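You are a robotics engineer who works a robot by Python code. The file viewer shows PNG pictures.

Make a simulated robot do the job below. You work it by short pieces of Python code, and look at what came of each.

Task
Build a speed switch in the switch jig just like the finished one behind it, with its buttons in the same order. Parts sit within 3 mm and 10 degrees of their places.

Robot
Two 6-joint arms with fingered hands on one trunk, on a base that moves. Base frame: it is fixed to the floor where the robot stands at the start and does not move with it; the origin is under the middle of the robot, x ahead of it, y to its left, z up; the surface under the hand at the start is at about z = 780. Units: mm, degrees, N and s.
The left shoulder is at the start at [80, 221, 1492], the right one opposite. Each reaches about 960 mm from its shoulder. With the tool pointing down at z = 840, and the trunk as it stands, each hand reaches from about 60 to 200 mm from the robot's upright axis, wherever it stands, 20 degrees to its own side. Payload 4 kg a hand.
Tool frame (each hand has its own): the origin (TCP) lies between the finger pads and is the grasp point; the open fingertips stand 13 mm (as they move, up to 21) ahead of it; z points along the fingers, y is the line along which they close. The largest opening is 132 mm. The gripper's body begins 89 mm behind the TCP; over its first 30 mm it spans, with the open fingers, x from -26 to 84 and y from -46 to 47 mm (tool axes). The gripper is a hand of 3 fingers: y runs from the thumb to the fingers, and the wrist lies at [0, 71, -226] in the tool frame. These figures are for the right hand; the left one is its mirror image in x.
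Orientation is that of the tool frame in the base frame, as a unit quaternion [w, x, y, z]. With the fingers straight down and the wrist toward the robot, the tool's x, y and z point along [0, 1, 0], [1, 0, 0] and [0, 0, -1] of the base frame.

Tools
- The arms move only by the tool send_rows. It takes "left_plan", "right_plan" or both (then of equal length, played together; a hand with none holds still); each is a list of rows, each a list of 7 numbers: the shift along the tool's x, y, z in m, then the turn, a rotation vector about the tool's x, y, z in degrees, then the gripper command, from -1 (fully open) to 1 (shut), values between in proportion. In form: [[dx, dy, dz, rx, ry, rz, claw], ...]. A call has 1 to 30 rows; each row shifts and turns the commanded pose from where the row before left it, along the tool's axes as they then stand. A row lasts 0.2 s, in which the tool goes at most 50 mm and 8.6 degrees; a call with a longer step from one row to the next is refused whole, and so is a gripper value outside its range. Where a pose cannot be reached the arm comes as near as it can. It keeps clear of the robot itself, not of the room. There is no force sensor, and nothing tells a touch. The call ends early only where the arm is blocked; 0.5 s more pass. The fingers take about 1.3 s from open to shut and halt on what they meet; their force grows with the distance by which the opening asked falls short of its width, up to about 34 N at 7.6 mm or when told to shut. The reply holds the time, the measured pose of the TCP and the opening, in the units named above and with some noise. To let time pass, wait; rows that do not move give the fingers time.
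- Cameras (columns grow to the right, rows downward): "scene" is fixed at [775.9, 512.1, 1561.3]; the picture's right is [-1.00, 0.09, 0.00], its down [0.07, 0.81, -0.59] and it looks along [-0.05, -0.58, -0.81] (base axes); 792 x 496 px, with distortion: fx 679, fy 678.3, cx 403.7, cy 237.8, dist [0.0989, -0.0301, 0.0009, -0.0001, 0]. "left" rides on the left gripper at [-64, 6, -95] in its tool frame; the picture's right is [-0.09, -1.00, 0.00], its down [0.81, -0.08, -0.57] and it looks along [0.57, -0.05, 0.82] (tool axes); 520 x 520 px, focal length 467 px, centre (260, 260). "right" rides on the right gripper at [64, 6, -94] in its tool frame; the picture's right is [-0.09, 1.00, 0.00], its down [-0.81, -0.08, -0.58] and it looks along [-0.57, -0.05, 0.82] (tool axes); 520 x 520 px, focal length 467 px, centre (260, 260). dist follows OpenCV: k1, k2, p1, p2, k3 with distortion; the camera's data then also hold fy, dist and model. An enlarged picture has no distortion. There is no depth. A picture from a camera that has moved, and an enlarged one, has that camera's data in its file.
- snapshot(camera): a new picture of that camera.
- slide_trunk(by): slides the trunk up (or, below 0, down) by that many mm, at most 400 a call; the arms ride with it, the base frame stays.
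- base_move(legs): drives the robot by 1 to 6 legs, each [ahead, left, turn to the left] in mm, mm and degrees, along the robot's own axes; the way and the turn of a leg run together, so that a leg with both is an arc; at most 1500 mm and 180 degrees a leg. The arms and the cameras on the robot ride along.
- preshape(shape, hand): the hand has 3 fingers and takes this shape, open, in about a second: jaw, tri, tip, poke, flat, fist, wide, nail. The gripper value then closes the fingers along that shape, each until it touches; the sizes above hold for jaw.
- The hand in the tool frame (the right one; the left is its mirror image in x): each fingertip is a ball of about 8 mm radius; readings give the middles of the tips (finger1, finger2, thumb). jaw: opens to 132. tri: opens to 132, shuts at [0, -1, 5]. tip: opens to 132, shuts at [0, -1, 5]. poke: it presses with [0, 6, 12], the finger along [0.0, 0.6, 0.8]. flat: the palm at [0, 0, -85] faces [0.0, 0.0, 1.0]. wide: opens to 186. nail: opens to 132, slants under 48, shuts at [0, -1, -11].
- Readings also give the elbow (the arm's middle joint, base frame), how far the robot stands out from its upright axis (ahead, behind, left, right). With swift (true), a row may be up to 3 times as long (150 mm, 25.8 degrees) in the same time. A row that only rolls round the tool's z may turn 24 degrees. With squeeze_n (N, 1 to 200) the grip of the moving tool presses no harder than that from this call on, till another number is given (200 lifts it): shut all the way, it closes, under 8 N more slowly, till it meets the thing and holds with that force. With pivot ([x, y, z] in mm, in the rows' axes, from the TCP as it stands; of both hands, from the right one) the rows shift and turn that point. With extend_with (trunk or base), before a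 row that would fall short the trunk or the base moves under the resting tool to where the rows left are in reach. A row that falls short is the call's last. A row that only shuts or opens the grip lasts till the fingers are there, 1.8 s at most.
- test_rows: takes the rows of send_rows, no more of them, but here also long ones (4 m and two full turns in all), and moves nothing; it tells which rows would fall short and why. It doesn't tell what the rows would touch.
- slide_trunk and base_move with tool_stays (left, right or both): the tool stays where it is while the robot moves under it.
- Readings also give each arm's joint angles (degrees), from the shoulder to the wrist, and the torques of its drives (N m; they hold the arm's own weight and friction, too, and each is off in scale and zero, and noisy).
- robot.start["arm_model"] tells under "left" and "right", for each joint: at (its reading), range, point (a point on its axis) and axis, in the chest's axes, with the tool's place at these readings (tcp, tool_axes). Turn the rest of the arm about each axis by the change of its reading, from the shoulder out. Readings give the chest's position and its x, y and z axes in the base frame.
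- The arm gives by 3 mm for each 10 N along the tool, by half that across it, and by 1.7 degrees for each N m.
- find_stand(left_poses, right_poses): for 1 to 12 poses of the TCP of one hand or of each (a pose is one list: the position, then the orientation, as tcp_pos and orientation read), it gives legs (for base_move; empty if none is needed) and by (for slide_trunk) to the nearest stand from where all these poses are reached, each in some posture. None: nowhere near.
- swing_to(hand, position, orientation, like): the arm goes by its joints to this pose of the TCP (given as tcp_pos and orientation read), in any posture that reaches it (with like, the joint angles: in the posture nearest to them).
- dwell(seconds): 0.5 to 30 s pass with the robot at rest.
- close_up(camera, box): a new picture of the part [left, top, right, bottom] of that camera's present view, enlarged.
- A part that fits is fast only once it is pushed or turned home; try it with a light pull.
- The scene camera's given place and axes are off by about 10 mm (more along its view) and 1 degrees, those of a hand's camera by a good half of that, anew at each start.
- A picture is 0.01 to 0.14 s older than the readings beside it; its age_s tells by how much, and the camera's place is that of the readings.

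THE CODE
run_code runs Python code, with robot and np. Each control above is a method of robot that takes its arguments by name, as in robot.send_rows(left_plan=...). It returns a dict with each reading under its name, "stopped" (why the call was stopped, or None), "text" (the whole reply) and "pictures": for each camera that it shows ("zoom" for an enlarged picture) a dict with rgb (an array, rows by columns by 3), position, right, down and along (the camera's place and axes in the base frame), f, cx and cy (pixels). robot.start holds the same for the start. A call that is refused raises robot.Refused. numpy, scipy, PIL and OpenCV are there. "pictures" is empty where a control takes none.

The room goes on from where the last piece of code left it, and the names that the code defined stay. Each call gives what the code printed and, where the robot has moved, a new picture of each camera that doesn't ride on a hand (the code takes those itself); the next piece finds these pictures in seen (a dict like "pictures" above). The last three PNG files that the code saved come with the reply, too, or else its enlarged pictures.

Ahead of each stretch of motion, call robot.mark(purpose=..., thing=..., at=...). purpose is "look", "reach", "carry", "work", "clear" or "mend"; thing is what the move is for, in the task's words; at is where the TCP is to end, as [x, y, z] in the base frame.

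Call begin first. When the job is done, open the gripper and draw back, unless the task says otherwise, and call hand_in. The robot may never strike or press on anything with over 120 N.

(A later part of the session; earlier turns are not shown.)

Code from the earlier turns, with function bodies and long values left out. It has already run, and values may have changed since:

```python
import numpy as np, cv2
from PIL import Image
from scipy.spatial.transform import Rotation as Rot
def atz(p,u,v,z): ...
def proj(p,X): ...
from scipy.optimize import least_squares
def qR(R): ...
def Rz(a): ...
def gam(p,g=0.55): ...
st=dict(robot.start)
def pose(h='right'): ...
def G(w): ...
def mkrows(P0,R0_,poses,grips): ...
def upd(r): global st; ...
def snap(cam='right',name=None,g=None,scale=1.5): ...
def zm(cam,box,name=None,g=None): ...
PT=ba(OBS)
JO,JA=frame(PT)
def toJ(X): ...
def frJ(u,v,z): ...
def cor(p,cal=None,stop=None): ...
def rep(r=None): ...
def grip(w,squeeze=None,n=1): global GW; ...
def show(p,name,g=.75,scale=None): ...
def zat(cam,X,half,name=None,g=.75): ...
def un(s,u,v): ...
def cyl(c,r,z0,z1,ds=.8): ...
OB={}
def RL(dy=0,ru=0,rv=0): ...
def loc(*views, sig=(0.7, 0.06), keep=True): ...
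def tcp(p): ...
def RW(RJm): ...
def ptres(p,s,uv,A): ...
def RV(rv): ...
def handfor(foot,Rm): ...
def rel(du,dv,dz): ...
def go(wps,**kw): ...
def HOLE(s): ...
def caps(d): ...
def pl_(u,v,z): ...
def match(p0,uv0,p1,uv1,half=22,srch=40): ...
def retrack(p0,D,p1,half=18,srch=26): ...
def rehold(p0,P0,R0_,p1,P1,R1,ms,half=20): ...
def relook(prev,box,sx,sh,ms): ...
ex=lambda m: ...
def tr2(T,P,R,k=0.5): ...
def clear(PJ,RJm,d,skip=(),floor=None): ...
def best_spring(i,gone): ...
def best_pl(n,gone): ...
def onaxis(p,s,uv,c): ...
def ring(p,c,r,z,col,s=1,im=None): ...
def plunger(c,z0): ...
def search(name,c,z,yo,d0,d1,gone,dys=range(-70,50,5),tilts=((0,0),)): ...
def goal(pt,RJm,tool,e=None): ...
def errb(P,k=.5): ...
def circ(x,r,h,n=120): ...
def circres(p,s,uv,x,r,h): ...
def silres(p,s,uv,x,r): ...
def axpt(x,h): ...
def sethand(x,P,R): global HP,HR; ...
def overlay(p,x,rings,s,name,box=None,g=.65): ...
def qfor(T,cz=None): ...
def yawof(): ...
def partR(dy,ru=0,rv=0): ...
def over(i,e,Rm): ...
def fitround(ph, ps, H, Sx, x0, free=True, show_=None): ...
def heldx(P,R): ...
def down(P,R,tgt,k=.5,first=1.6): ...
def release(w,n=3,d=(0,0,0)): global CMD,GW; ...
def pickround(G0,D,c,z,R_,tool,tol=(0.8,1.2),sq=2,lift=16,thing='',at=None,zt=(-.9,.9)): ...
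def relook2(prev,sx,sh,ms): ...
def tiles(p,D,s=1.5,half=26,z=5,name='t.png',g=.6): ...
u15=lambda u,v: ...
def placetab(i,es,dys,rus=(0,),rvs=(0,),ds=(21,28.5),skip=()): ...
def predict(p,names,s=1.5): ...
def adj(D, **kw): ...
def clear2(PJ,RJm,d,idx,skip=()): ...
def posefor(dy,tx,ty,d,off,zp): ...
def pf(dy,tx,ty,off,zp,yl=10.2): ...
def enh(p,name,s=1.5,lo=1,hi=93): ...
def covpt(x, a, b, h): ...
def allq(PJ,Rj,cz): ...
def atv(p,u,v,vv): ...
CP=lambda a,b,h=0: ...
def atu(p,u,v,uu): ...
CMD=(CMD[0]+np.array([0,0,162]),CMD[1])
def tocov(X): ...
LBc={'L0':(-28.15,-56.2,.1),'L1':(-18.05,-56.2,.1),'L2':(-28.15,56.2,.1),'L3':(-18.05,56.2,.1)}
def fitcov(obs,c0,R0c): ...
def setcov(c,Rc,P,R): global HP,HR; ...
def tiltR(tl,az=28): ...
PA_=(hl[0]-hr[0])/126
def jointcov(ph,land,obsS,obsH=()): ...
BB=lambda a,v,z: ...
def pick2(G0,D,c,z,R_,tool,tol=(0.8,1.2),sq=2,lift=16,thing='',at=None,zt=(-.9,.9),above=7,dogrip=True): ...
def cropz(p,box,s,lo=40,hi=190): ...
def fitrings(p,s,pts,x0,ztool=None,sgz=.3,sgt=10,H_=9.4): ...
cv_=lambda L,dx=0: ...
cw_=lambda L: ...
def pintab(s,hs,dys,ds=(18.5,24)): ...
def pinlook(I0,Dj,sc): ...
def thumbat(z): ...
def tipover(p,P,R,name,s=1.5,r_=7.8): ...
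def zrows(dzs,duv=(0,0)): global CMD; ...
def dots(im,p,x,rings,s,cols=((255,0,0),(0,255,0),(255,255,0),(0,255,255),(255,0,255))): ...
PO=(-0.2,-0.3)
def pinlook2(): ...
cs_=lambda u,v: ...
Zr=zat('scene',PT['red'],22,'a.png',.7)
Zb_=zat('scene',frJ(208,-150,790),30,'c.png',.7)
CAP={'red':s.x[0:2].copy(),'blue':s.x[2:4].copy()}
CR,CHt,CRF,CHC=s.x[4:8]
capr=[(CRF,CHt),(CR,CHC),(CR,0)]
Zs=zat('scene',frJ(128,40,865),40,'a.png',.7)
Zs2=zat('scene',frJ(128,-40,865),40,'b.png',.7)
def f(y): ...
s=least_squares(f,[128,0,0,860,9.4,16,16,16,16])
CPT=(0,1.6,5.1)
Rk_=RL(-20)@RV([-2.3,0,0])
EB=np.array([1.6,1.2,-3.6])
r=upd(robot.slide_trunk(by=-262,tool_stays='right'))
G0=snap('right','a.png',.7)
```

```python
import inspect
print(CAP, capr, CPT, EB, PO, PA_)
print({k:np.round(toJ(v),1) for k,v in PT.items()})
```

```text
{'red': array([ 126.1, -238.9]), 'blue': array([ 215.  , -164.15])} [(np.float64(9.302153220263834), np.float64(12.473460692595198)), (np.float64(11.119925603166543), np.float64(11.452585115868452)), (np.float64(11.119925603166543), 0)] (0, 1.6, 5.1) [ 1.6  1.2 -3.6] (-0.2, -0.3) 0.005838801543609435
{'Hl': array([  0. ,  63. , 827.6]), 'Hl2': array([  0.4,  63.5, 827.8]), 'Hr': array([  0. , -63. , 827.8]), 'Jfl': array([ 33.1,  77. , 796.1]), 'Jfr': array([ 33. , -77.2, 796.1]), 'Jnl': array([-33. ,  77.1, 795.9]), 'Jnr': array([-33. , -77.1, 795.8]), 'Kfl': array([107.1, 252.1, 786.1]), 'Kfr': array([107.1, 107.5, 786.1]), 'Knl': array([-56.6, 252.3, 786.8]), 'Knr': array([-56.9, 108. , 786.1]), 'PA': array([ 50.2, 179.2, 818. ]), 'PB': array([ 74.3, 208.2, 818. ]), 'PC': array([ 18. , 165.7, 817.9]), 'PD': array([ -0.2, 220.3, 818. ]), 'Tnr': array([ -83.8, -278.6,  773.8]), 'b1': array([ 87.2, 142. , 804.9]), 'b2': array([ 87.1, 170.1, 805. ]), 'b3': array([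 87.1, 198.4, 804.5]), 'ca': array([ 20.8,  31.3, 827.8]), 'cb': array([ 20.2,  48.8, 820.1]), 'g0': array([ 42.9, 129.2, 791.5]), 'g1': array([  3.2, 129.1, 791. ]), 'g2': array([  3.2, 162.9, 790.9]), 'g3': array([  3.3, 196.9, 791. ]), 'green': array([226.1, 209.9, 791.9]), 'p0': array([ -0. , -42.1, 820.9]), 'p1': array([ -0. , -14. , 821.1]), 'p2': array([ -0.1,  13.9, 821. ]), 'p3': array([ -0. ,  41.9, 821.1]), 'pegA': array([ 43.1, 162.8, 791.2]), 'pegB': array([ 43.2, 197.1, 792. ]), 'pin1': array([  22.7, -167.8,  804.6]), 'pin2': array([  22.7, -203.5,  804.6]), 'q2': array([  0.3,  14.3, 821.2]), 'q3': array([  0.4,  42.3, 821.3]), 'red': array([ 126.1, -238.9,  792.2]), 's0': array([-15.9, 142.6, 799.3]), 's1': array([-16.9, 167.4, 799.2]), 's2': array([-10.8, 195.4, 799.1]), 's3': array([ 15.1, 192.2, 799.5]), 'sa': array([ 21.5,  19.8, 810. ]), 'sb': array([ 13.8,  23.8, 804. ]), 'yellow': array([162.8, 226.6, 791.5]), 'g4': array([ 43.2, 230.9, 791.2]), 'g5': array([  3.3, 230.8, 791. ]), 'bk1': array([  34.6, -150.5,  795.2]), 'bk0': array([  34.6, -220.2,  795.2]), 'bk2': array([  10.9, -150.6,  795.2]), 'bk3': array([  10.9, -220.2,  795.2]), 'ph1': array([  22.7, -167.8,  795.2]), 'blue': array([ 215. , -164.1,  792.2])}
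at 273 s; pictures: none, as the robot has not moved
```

```python
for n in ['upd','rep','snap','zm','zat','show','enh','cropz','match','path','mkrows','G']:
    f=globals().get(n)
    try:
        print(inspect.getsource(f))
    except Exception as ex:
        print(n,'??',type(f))
G0=snap('right')
show(G0,1.5,'g0.png') if 'show' in globals() else None
```

```text
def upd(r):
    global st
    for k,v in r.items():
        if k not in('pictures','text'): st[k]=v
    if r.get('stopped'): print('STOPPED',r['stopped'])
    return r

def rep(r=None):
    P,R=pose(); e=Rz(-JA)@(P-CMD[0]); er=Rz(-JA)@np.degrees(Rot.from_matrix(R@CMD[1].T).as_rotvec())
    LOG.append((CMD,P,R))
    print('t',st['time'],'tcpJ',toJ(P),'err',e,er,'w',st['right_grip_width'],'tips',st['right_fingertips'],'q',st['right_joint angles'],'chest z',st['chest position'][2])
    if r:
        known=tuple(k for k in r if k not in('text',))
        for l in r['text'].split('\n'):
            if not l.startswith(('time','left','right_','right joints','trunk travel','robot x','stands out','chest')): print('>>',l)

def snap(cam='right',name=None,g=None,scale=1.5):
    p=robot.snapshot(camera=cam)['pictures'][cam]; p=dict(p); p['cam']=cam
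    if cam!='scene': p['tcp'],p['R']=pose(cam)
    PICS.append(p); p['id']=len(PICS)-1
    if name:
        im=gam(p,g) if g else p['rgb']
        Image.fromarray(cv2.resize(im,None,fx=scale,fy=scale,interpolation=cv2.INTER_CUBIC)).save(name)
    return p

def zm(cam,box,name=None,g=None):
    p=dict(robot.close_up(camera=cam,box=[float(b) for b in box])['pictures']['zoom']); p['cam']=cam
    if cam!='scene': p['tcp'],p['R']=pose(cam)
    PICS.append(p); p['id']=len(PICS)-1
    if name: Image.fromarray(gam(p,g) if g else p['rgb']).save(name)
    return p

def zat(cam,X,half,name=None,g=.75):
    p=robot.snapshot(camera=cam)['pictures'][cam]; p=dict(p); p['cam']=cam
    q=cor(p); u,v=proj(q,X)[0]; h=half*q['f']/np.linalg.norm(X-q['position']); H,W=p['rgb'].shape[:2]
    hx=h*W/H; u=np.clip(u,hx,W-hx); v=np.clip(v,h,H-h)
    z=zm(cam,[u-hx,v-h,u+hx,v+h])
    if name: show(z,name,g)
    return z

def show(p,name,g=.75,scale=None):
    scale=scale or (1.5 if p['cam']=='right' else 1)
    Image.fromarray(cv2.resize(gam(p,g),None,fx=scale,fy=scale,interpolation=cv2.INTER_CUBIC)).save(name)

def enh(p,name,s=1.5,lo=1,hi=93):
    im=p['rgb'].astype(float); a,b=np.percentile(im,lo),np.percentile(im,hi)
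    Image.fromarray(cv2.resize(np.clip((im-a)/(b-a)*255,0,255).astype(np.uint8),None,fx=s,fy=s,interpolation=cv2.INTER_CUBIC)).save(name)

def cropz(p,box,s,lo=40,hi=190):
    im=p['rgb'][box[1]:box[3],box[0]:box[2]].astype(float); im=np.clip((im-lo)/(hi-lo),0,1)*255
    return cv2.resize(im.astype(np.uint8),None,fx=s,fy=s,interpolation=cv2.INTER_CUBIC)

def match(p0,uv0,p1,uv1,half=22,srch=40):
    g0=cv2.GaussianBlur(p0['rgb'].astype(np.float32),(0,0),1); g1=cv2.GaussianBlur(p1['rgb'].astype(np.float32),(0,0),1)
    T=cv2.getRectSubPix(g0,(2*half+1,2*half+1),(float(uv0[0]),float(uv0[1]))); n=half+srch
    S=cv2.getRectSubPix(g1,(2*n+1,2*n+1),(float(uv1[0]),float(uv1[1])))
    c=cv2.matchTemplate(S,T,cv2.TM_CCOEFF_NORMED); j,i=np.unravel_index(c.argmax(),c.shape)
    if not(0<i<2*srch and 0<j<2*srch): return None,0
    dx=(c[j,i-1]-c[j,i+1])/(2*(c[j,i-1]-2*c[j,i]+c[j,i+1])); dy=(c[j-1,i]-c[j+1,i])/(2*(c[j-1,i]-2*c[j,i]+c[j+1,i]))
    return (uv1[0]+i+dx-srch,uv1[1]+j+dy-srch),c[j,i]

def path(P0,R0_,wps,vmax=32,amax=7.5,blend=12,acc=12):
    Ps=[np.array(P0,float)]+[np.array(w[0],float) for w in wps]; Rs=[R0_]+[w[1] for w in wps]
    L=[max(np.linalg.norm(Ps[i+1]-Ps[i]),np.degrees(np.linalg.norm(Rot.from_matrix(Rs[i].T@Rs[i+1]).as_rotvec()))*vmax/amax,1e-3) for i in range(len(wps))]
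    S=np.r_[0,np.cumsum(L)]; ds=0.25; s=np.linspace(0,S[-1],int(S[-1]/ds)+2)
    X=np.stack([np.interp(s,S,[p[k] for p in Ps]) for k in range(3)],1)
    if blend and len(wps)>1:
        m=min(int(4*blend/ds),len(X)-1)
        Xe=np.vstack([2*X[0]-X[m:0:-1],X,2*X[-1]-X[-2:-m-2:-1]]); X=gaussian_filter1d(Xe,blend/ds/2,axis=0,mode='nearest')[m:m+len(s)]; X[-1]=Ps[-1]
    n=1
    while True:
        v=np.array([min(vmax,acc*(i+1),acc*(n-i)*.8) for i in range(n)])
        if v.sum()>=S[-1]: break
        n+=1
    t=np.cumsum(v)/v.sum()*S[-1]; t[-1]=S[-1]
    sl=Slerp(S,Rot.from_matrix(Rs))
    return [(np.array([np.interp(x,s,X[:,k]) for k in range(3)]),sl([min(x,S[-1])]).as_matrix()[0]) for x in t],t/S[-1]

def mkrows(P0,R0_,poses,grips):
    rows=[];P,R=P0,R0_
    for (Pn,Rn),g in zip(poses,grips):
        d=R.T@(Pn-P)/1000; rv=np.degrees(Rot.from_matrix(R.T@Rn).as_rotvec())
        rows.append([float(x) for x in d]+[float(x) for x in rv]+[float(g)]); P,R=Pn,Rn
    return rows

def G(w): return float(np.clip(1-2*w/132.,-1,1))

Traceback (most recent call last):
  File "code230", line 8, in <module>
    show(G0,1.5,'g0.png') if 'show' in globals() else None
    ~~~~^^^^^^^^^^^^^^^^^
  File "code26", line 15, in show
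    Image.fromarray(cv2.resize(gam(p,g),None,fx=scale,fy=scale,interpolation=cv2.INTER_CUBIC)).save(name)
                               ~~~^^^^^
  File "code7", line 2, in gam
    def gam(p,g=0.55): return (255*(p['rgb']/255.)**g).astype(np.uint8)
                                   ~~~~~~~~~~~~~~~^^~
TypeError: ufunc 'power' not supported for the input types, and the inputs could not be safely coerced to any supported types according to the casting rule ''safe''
at 273 s; pictures: none, as the robot has not moved
```

```python
show(G0,'g0.png')
S0=snap('scene','s0.png')
print(predict(G0,['red','blue','bk0','bk1','bk2','bk3']))
print(toJ(CMD[0]), toJ(pose()[0]))
```

```text
{'red': (np.float64(411.8), np.float64(267.7)), 'blue': (np.float64(245.6), np.float64(587.5))}
[ 126.19 -240.72  826.63] [ 128.09 -240.35  825.9 ]
at 273 s; pictures: g0.png, s0.png
```

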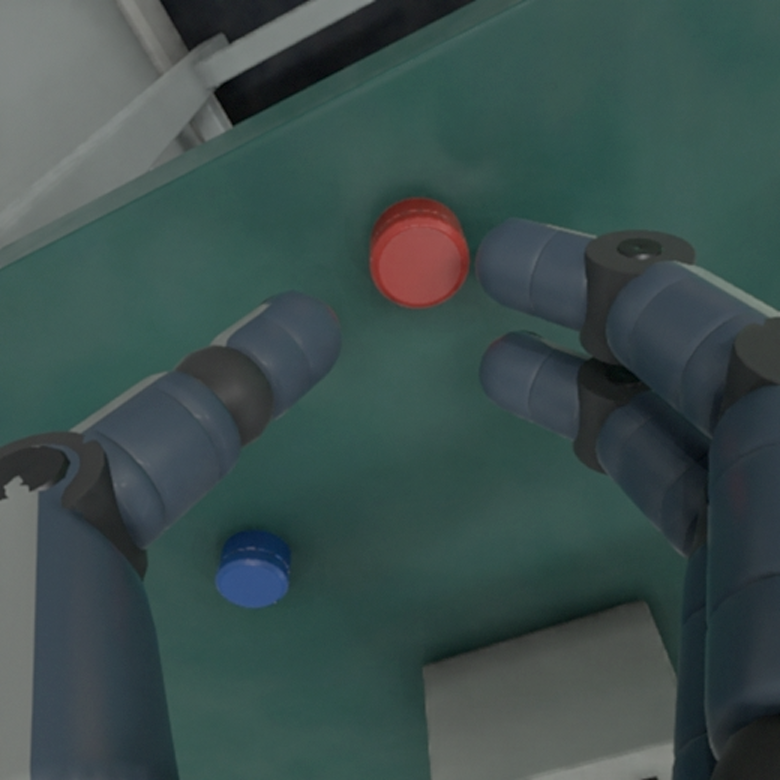

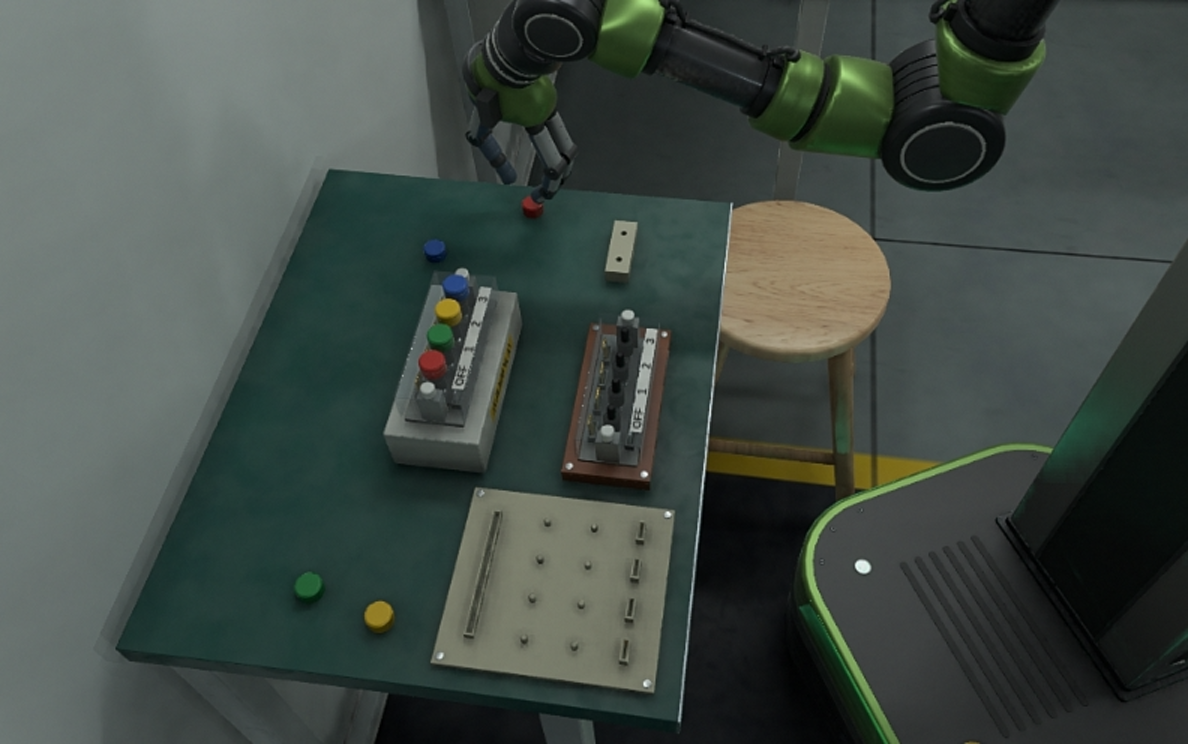

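```python
D={'red':(419.5,264),'blue':(252,584)}
tiles(G0,D,1.5,half=60,z=4,name='t.png')
Z=zat('scene',frJ(0,0,835),62,'zs.png')
print(Z['rgb'].shape)
for v in (-42,-14,14,42): print(v,proj(cor(Z),frJ(*pl_(0,v,843.2))))
```

```text
(498, 792, 3)
-42 [[420.    96.17]]
-14 [[404.35 184.08]]
14 [[388.13 275.22]]
42 [[371.3  369.76]]
at 273 s; pictures: t.png, zs.png
```

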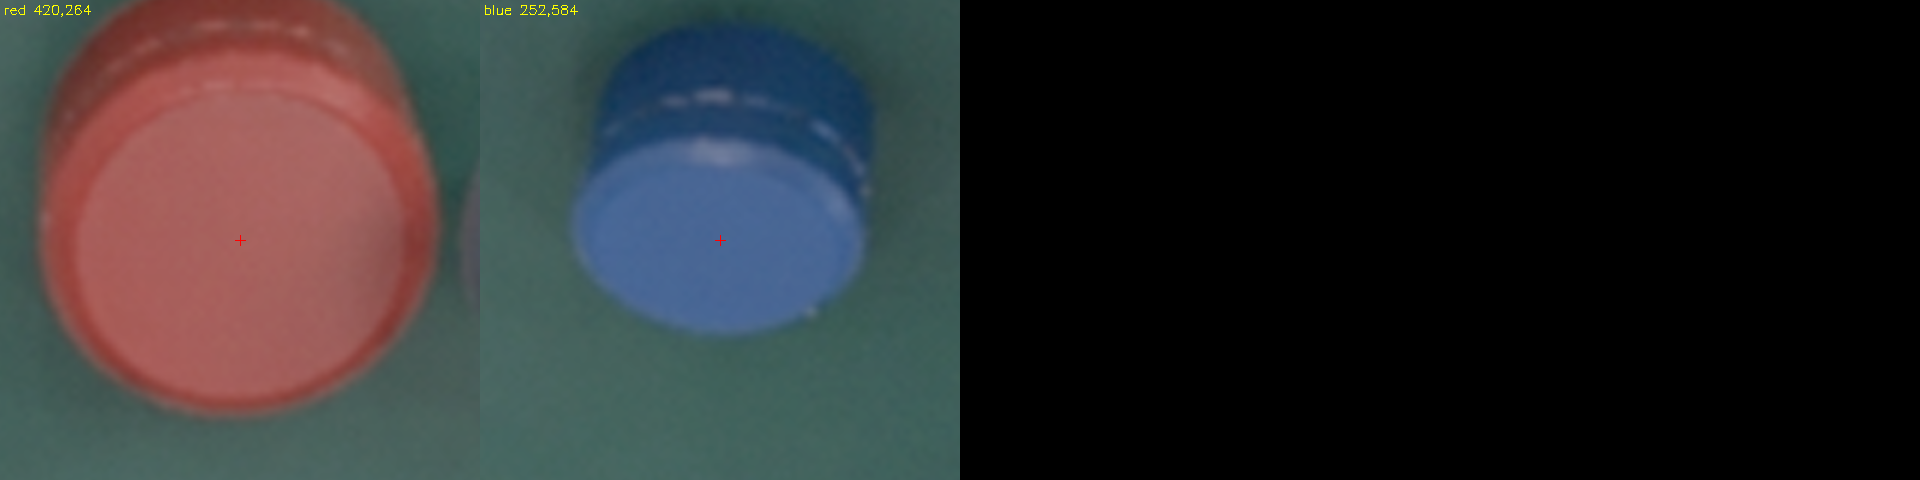

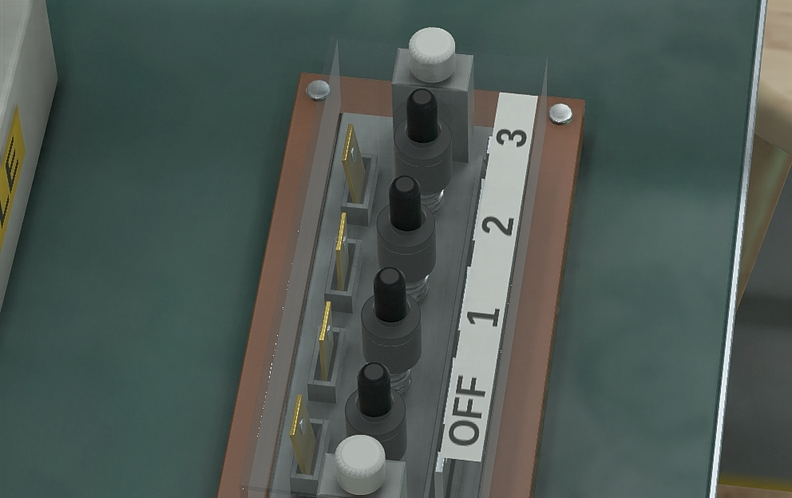

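```python
D={'red':(419.75,265),'blue':(252,585.9)}
P,R=loc((G0,1.5,D),keep=False,sig=(1.2,.25))
EB=Rz(-JA)@(P-CMD[0]); print('EB',EB)
print('R err',Rz(-JA)@np.degrees(Rot.from_matrix(R@RW(Rk_).T).as_rotvec()))
c=CAP['red']; e=EB.copy()
T1=goal([*c,790.9+9],Rk_,CPT,e); T2=goal([*c,790.9],Rk_,CPT,e)
print(toJ(T2[0]))
go([T1,T2],vmax=8,acc=3,blend=3,extra=1)
H1=snap('right','h1.png',.75)
print(predict(H1,['red','blue']))
Z=zat('scene',frJ(*c,790),35,'z1.png')
```

```text
loc [ 1.35 -0.45  0.05 -0.05 -0.09 -0.11] res [0.1 0.2] tcpJ [ 129.49 -239.97  824.24]
EB [ 3.3   0.75 -2.39]
R err [ 0.14 -0.08  0.1 ]
[ 124.5  -240.28  798.32]
t 274.5 tcpJ [ 128.58 -239.41  796.5 ] err [ 4.08  0.86 -1.82] [0.15 0.06 0.09] w 25.6 tips [[12.1, 21.3, 5.2], [-11.8, 21.4, 4.6], [-0.8, -21.9, 3.9]] q [27.2, 3.8, 0.0, 105.1, -13.4, -73.6, -158.8] chest z 1322.1
{'red': (np.float64(422.7), np.float64(331.7)), 'blue': (np.float64(233.3), np.float64(670.8))}
at 275 s; pictures: scene, h1.png, z1.png
```

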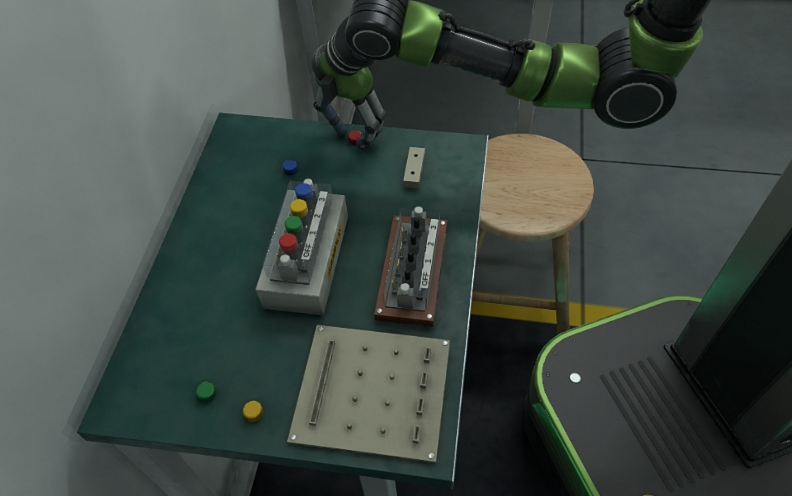

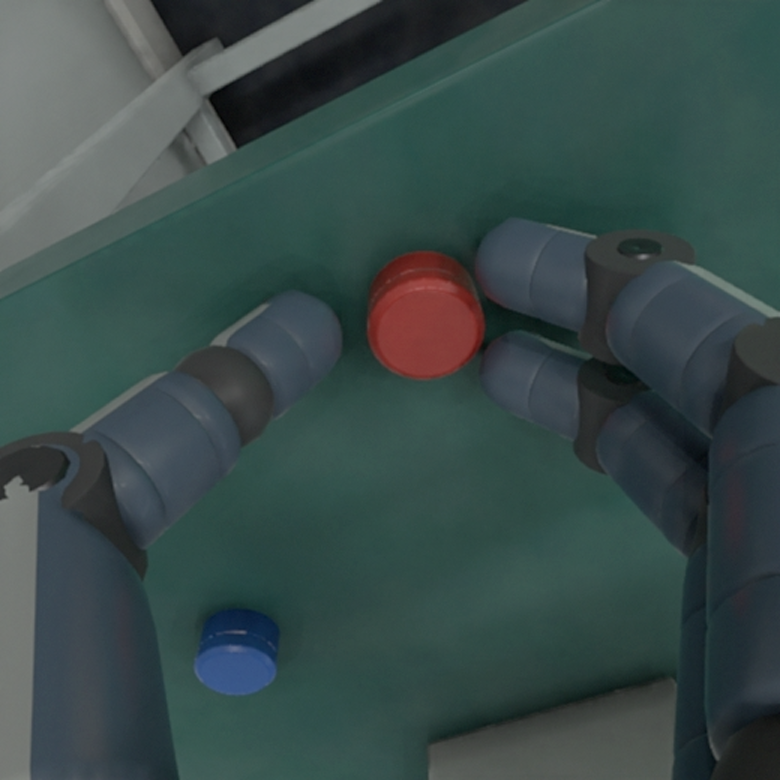

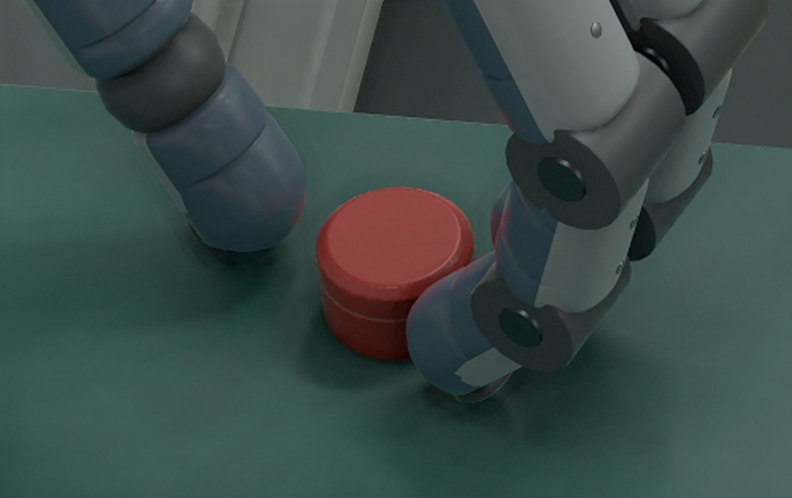

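```python
tiles(H1,{'red':(425.5,330),'blue':(235,669)},1.5,half=60,z=4,name='t.png')
D1=retrack(G0,list(D),H1,24,16); print(D1)
P,R=loc((H1,1,D1),keep=False,sig=(1.2,.2)); print('off in tool',R.T@(frJ(*c,790.3)-P)-np.array(CPT))
```

```text
{'red': (np.float64(283.6100009267603), np.float64(225.2877609247608)), 'blue': (np.float64(156.7093929414985), np.float64(448.4470284074973))}
loc [-0.38 -1.3  -0.03 -0.02 -0.03  0.05] res [0.5 0.4] tcpJ [ 128.17 -241.25  795.95]
off in tool [-1.5   0.91  0.65]
at 275 s; pictures: t.png
```

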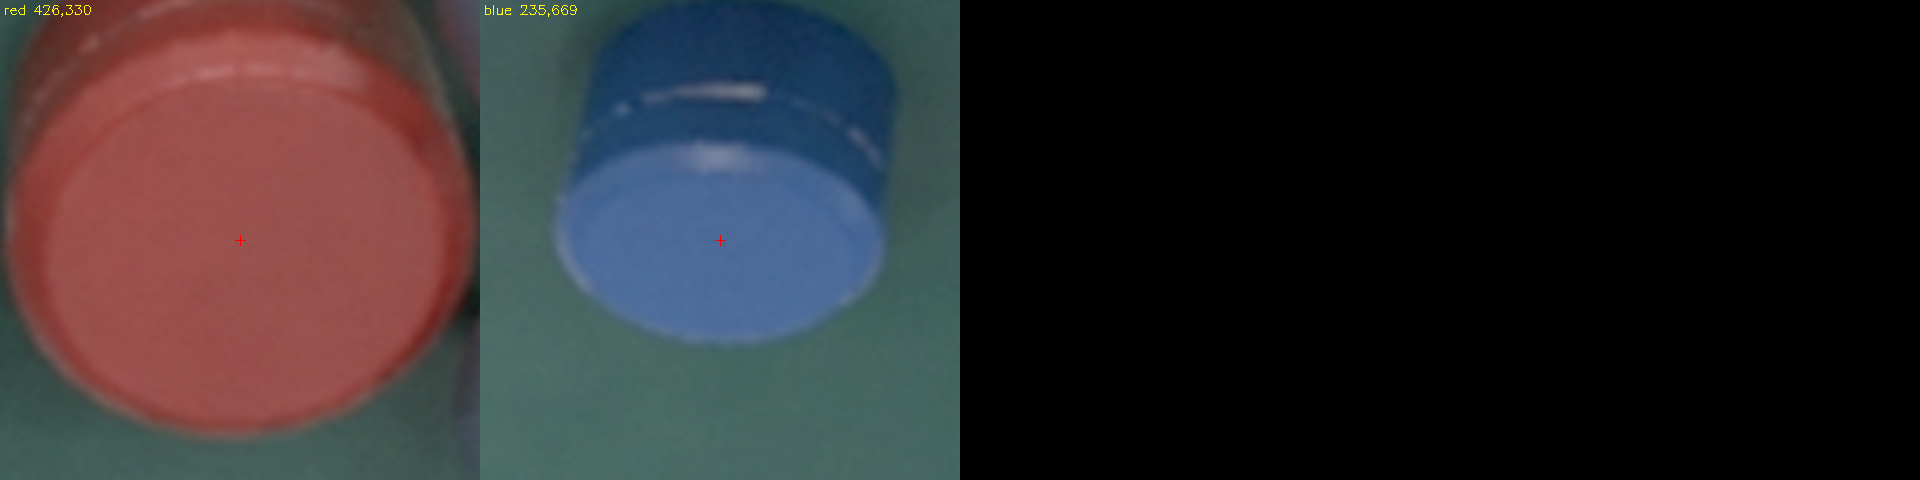

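```python
D1={'red':(427.1,332.5),'blue':(235.5,673)}
P,R=loc((H1,1.5,D1),keep=False,sig=(1.2,.2)); print('off in tool',R.T@(frJ(*c,790.3)-P)-np.array(CPT))
x=np.r_[c,779.7,0,0]
overlay(H1,x,capr,3,'o.png',box=(200,140,380,300))
ims=gam(Z,.75).copy(); dots(ims,Z,x,capr,1)
for t in st['right_fingertips']:
    X=P+R@np.array(t); q=proj(cor(Z),X)[0]; rr=8*Z['f']/np.linalg.norm(X-Z['position']); cv2.circle(ims,(int(q[0]),int(q[1])),int(rr),(0,255,255),1); print(toJ(X))
Image.fromarray(ims).save('o2.png')
```

```text
loc [ 0.66 -0.26 -0.55 -0.05  0.01 -0.01] res [0.2 0.2] tcpJ [ 128.92 -240.08  795.37]
off in tool [-0.15  1.25  0.09]
[ 104.6  -244.16  791.02]
[ 112.64 -221.66  791.63]
[ 149.63 -246.7   790.6 ]
at 275 s; pictures: o.png, o2.png
```

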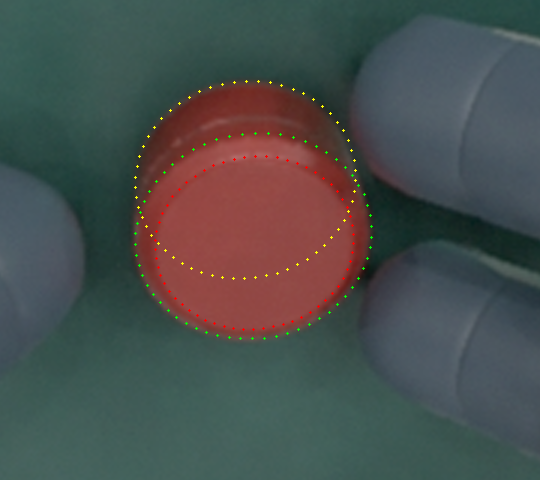

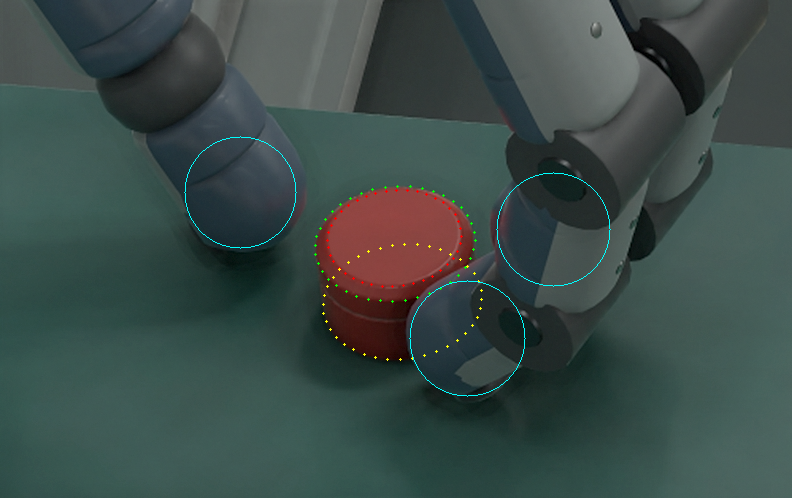

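```python
d=Rz(-JA)@R@np.array([0,.5,0]); T=rel(d[0],d[1],-.8)
poses=[T,T]
r=upd(robot.send_rows(right_plan=mkrows(CMD[0],CMD[1],poses,[G(23),G(23)]))); CMD=T; GW=23; rep(r)
grip(0,squeeze=5)
H2=snap('right','h2.png',.75)
Z=zat('scene',frJ(*c,790),35,'z1.png')
```

```text
t 275.4 tcpJ [ 126.92 -240.64  796.6 ] err [ 2.89 -0.53 -0.92] [0.15 0.06 0.09] w 23.2 tips [[11.8, 19.8, 4.7], [-12.0, 21.1, 4.9], [-0.2, -20.4, 3.6]] q [27.2, 3.7, 0.0, 105.2, -13.4, -73.5, -158.7] chest z 1322.1
t 276.5 tcpJ [ 126.9  -240.54  796.4 ] err [ 2.87 -0.43 -1.12] [0.15 0.06 0.09] w 12.7 tips [[12.0, 14.2, 6.1], [-11.0, 14.3, 6.0], [-0.3, -15.3, 3.4]] q [27.1, 3.7, 0.0, 105.2, -13.4, -73.5, -158.7] chest z 1322.1
at 276 s; pictures: scene, h2.png, z1.png
```

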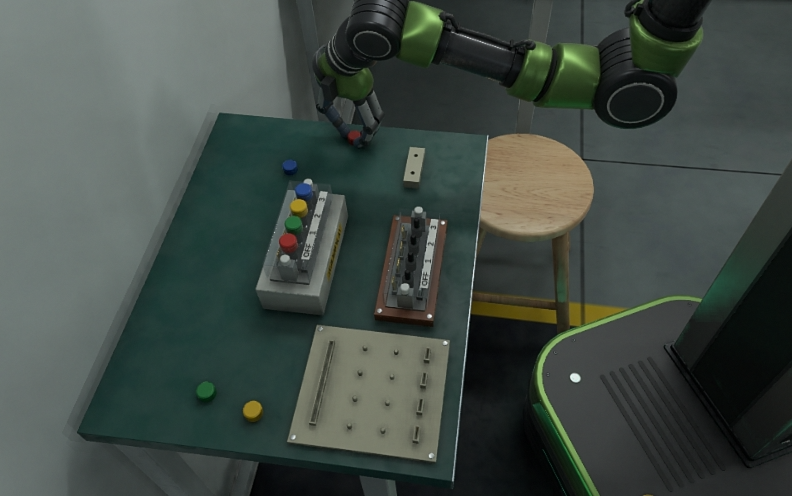

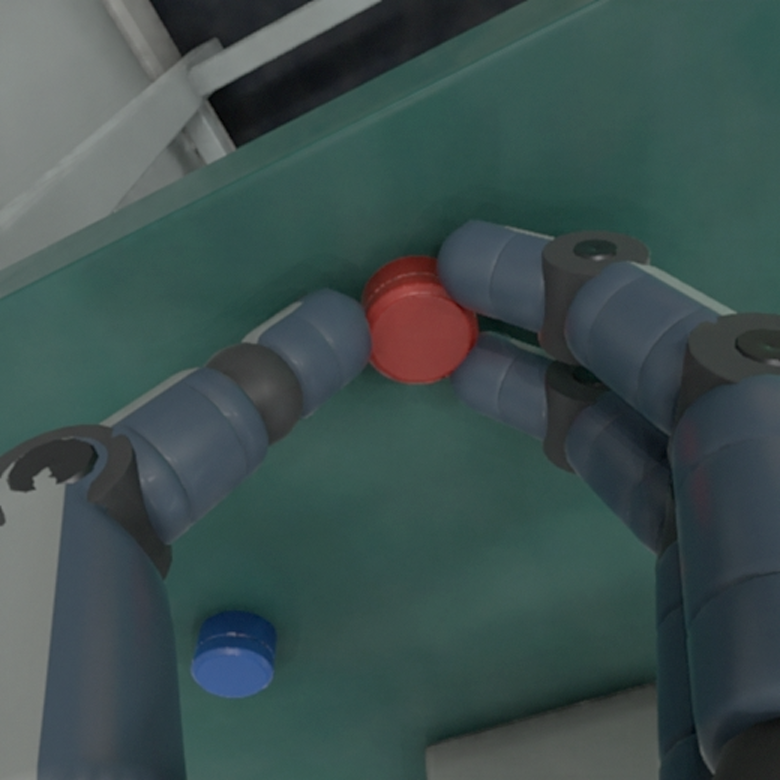

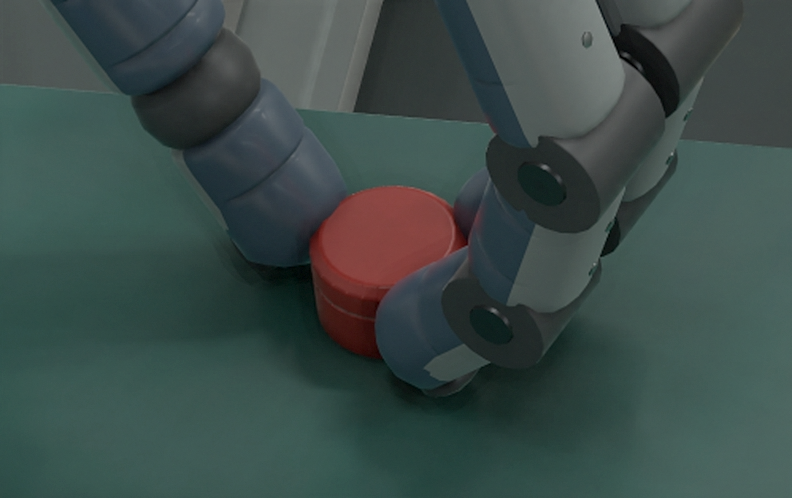

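```python
robot.mark(purpose='carry',thing='red button cap',at=[float(x) for x in frJ(0,42,852)])
go([rel(0,0,22)],vmax=7,acc=3)
H3=snap('right','h3.png',.75)
Z3=zat('scene',frJ(*c,810),35,'z3.png')
ZH=zm('right',[200,140,360,300],'zh.png',.75)
print(predict(H3,['blue']))
```

```text
t 277.9 tcpJ [ 128.99 -239.83  817.2 ] err [ 4.96  0.28 -2.32] [0.15 0.06 0.09] w 13.4 tips [[11.4, 12.4, 4.8], [-11.3, 14.8, 5.3], [-0.3, -15.3, 3.4]] q [27.2, 4.6, 0.0, 107.8, -13.2, -76.9, -159.5] chest z 1322.1
{'blue': (np.float64(246.4), np.float64(604.9))}
at 278 s; pictures: scene, h3.png, z3.png, zh.png
```

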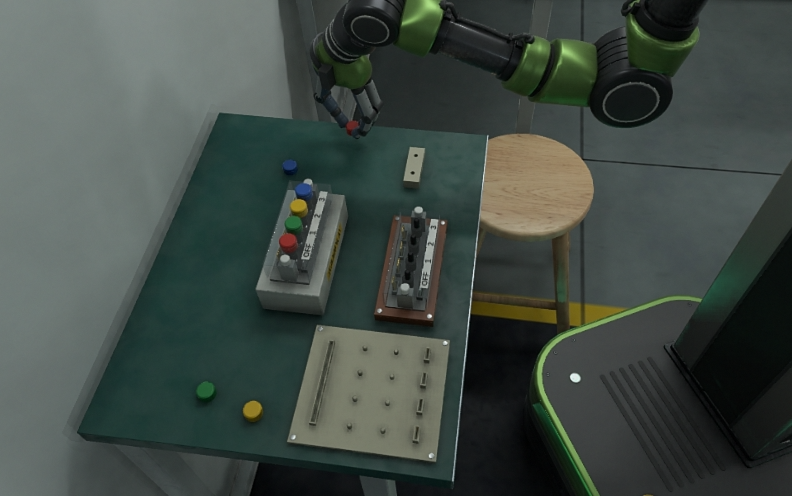

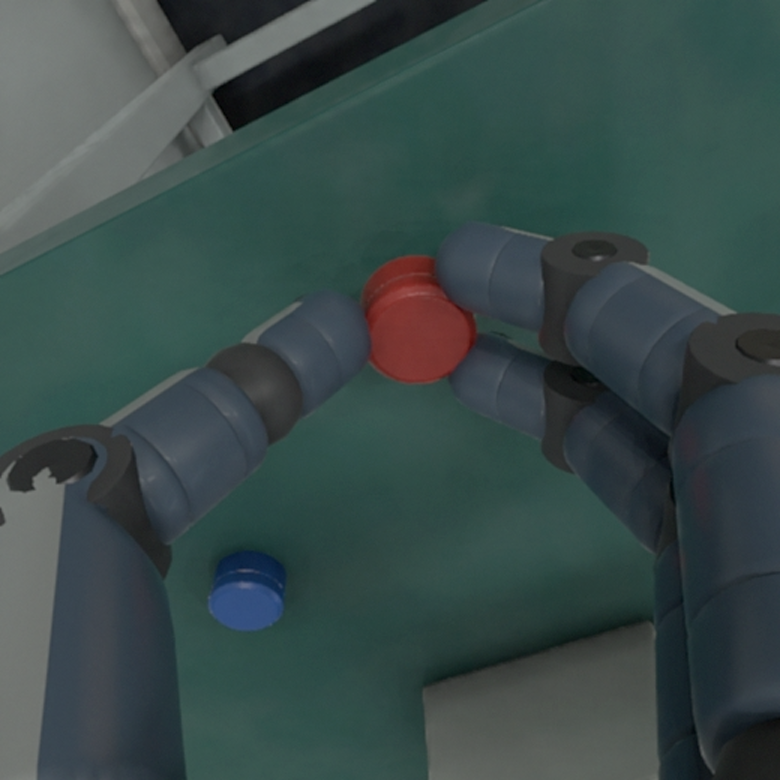

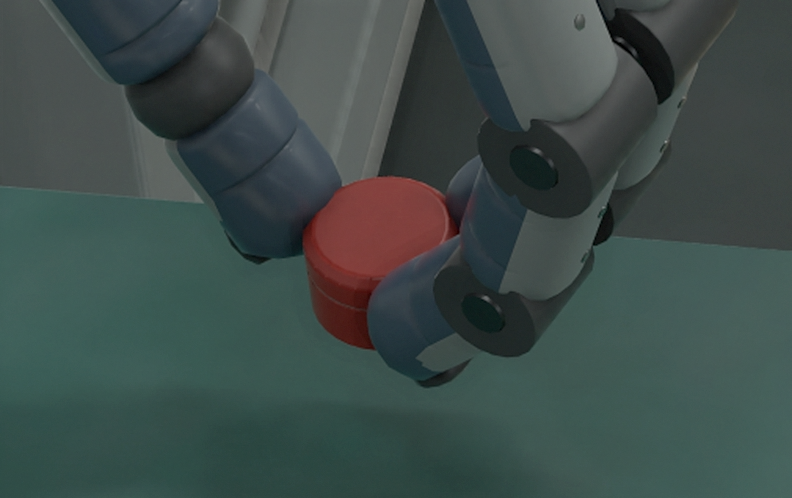

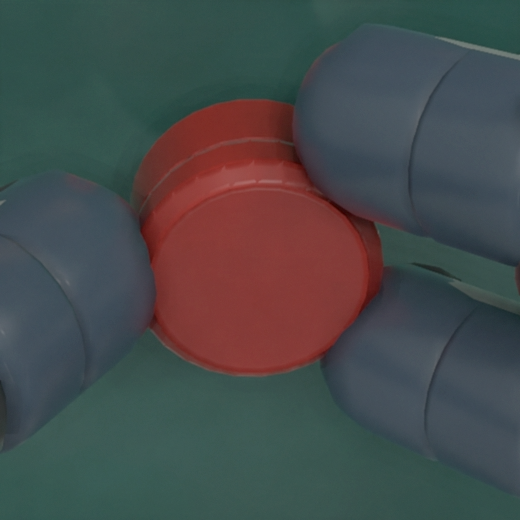

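```python
P,R=tcp(ZH)
x0=np.r_[toJ(P+R@np.array([0,1.6,15.6])),0,0]
pts=[(capr[0],[(258,188),(368,270),(330,206),(200,203),(160,250),(320,350),(250,369),(180,343)]),(capr[1],[(383,262),(250,376),(300,368),(190,359)]),(capr[2],[(248,99),(285,103),(200,110),(160,143),(140,180)])]
x=fitrings(ZH,1,pts,x0,H_=12.47,sgt=3); print(x)
overlay(ZH,x,capr,1.5,'o.png')
sethand(x,P,R)
# scene check
ims=gam(Z3,.75).copy(); dots(ims,Z3,x,capr,1); Image.fromarray(ims).save('o2.png')
```

```text
[-1.   0.9  0.7  1.1 -0.7  0.2  2.8  3.9 -4.3  0.1 -1.6 -1.2  0.8 -1.1  2.3 -0.4 -0.7 -0.6  0.7]
top in tool [-1.66  1.63  3.44] axis [-2.35  0.89]
[ 127.44 -237.69  801.3    -1.67    2.02]
part [ 127.44 -237.69  801.3    -1.67    2.02] foot in tool [-1.15  1.43 15.9 ] axis in tool deg [-2.35  0.89]
at 278 s; pictures: o.png, o2.png
```

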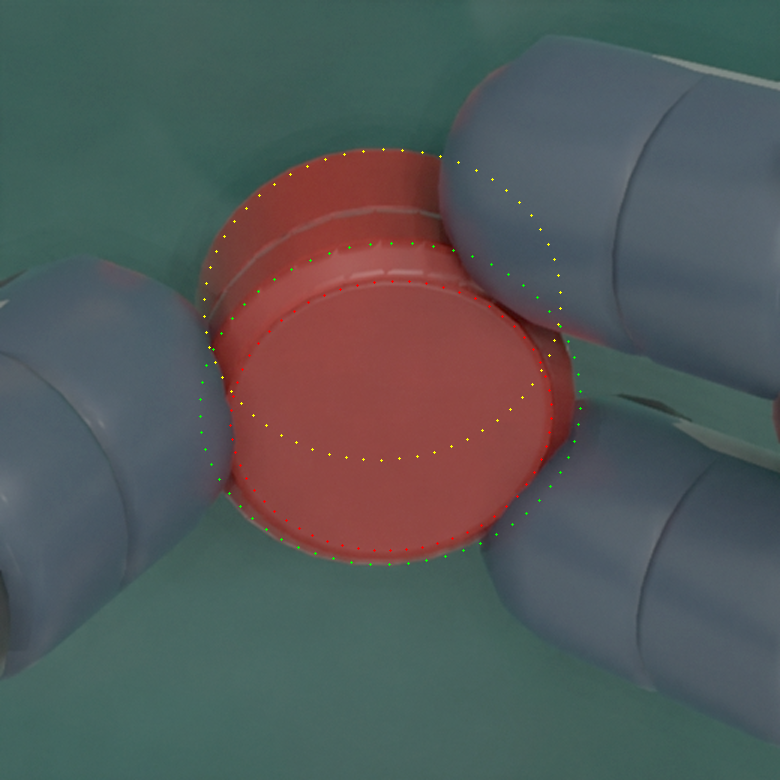

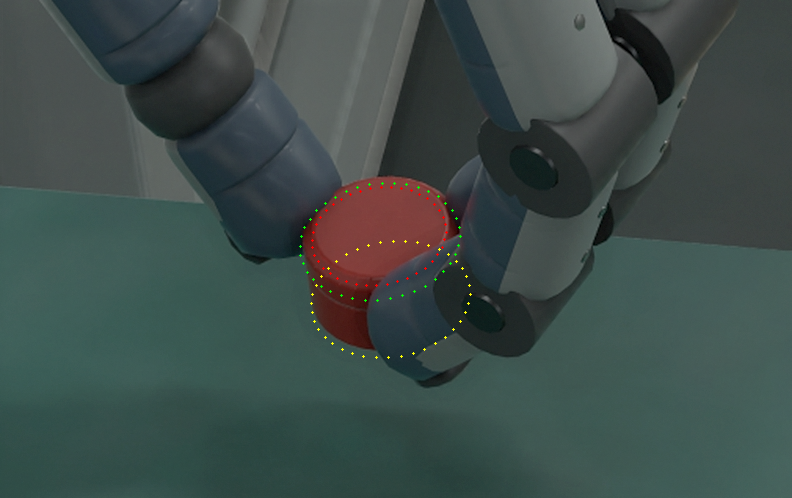

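```python
P,R=tcp(ZH)
def fitcap(p,s,pts,P,R,ax=None,zt=15.4,sgz=.25,x0=None):
    x0=np.r_[toJ(P+R@np.array([0,1.6,zt])),0,0] if x0 is None else x0
    def f(x):
        out=[circres(p,s,uv,x,r_,h)/.15 for (r_,h),L in pts for uv in L]
        return np.r_[out,((R.T@(axpt(x,0)-P))[2]-zt)/sgz,(x[3:]-x0[3:])/(ax or .7)]
    s_=least_squares(f,x0,loss='soft_l1'); print(np.round(s_.fun,1)); sethand(s_.x,P,R); return s_.x
x=fitcap(ZH,1,pts,P,R)
overlay(ZH,x,capr,1.5,'o.png')
ZS=[zat('scene',frJ(0,v,840),22) for v in (-28,28)]
ims=[]
for z,vs in zip(ZS,((-42,-14),(14,42))):
    im=gam(z,.5).copy()
    for v in vs:
        dots(im,z,np.r_[pl_(0,v,843.2),0,0],[(2.4,0),(3.9,-2.2)],1); print(v,proj(cor(z),frJ(*pl_(0,v,843.2))))
    ims.append(im[:,250:550])
Image.fromarray(cv2.resize(np.hstack(ims),None,fx=2,fy=2,interpolation=cv2.INTER_CUBIC)).save('st.png')
```

```text
[-1.3  0.4 -0.3  0.1 -0.6 -0.1  0.9  1.5 -2.3 -0.8 -1.4 -1.6  0.5 -0.3  1.1 -0.6 -1.2  0.5 -1.7  1.6]
part [ 127.57 -237.82  801.67   -1.2     1.14] foot in tool [-1.07  1.29 15.52] axis in tool deg [-1.6   1.55]
-42 [[422.28 100.1 ]]
-14 [[377.66 350.82]]
14 [[419.31  96.88]]
42 [[372.93 357.44]]
at 278 s; pictures: o.png, st.png
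```

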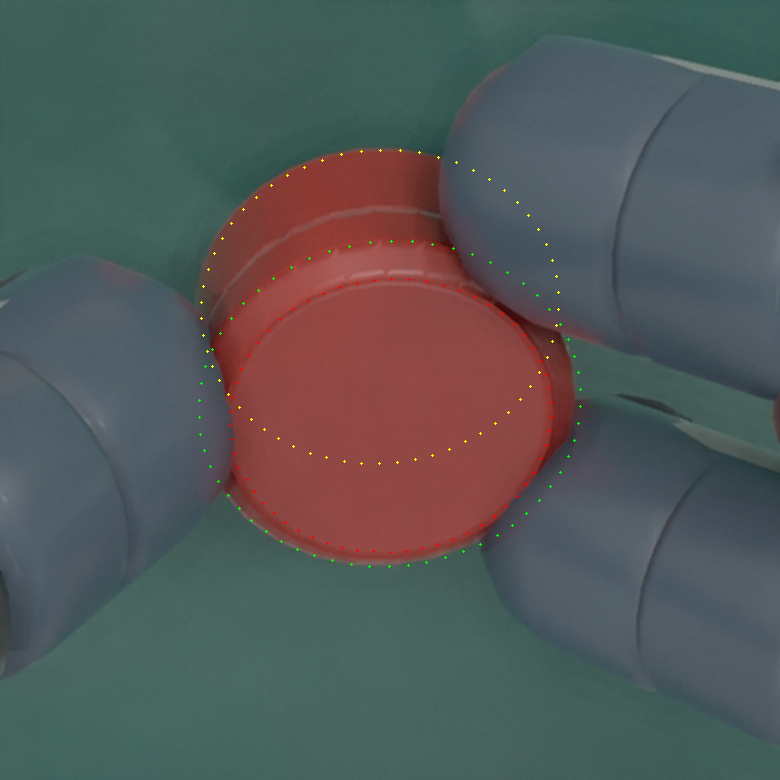

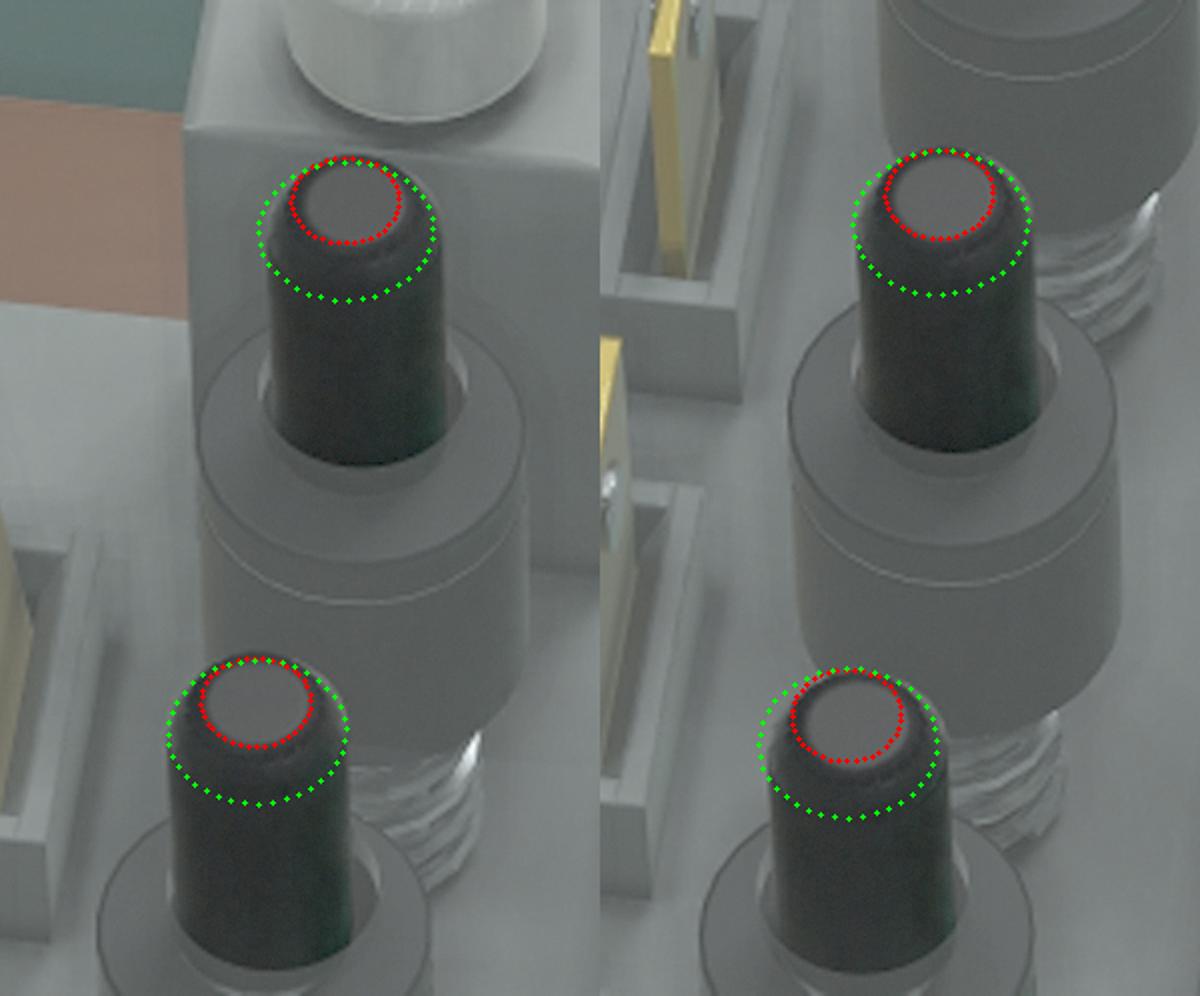

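```python
ST={}
for n,z,(a,b) in (('blue',ZS[0],(351,202)),('yellow',ZS[0],(258,701)),('green',ZS[1],(943-600,196)),('red',ZS[1],(856-600,721))):
    u_,v_=un(2,a,b); ST[n]=toJ(atz(cor(z),u_+250,v_,843.2)); PT['st_'+n]=frJ(*ST[n]); print(n,ST[n])
for n,v in(('hA',62.7),('hB',-63.3)):
    OB[n]=cyl(pl_(0,v,0)[:2],5.8,829.7,839.1)
print(list(OB), 'yawof',yawof())
Rm=partR(0); foot=np.r_[ST['red'][:2],835.6]; Ph,Rh=handfor(foot,Rm)
for d_ in (30,36,40): print(d_,clear(toJ(Ph),Rz(-JA)@Rh,d_,skip=('pl3',)))
print(allq(toJ(Ph),Rz(-JA)@Rh,1322))
EB=np.array([4.0,0.3,-2.5])
def cmdfor(foot,Rm,e=None):
    e=EB if e is None else e
    Ph,Rh=handfor(np.array(foot)-e,Rm); return (Ph,Rh)
wps=[rel(-12,10,25),cmdfor((25,-130,860),partR(-8)),cmdfor((*ST['red'][:2]+[0,-18],860),Rm),cmdfor((*ST['red'][:2],851),Rm)]
go(wps,vmax=30,acc=8,blend=14,extra=1,test=True)
```

```text
blue [ -0.72 -42.26 843.2 ]
yellow [ -0.37 -14.37 843.2 ]
green [ -0.3   13.77 843.2 ]
red [ -0.41  41.94 843.2 ]
['post0', 'slot0', 'post1', 'slot1', 'post2', 'slot2', 'post3', 'slot3', 'block1', 'block-1', 'barslot', 'bar', 'c0', 'peg0_3', 'peg0_43', 'c1', 'peg1_3', 'peg1_43', 'peg2_3', 'peg2_43', 'peg3_3', 'peg3_43', 'c2', 'c3', 'ts0', 'ts1', 'ts2', 'ts3', 'trayslot', 'spr3', 'pl3', 'spr0', 'pl0', 'spr1', 'pl1', 'spr2', 'pl2', 'cover', 'hA', 'hB'] yawof -19.871555336467168
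30 (4.3, 'hA', 4)
36 (6.4, 'hA', 4)
40 (7.9, 'hA', 4)
[array([ -16.01,    3.05,    0.  ,  114.94,  -25.14,  -87.81, -140.47]), array([-16.01,   3.05,   0.  , 114.94, 154.86,  87.81,  39.53])]
16 every row is in reach
right fingertips at the last pose, as now bent (base frame): [[743.0, 27.0, 862.0], [747.0, 51.0, 863.0], [775.0, 32.0, 863.0]]
at 278 s; pictures: scene
```

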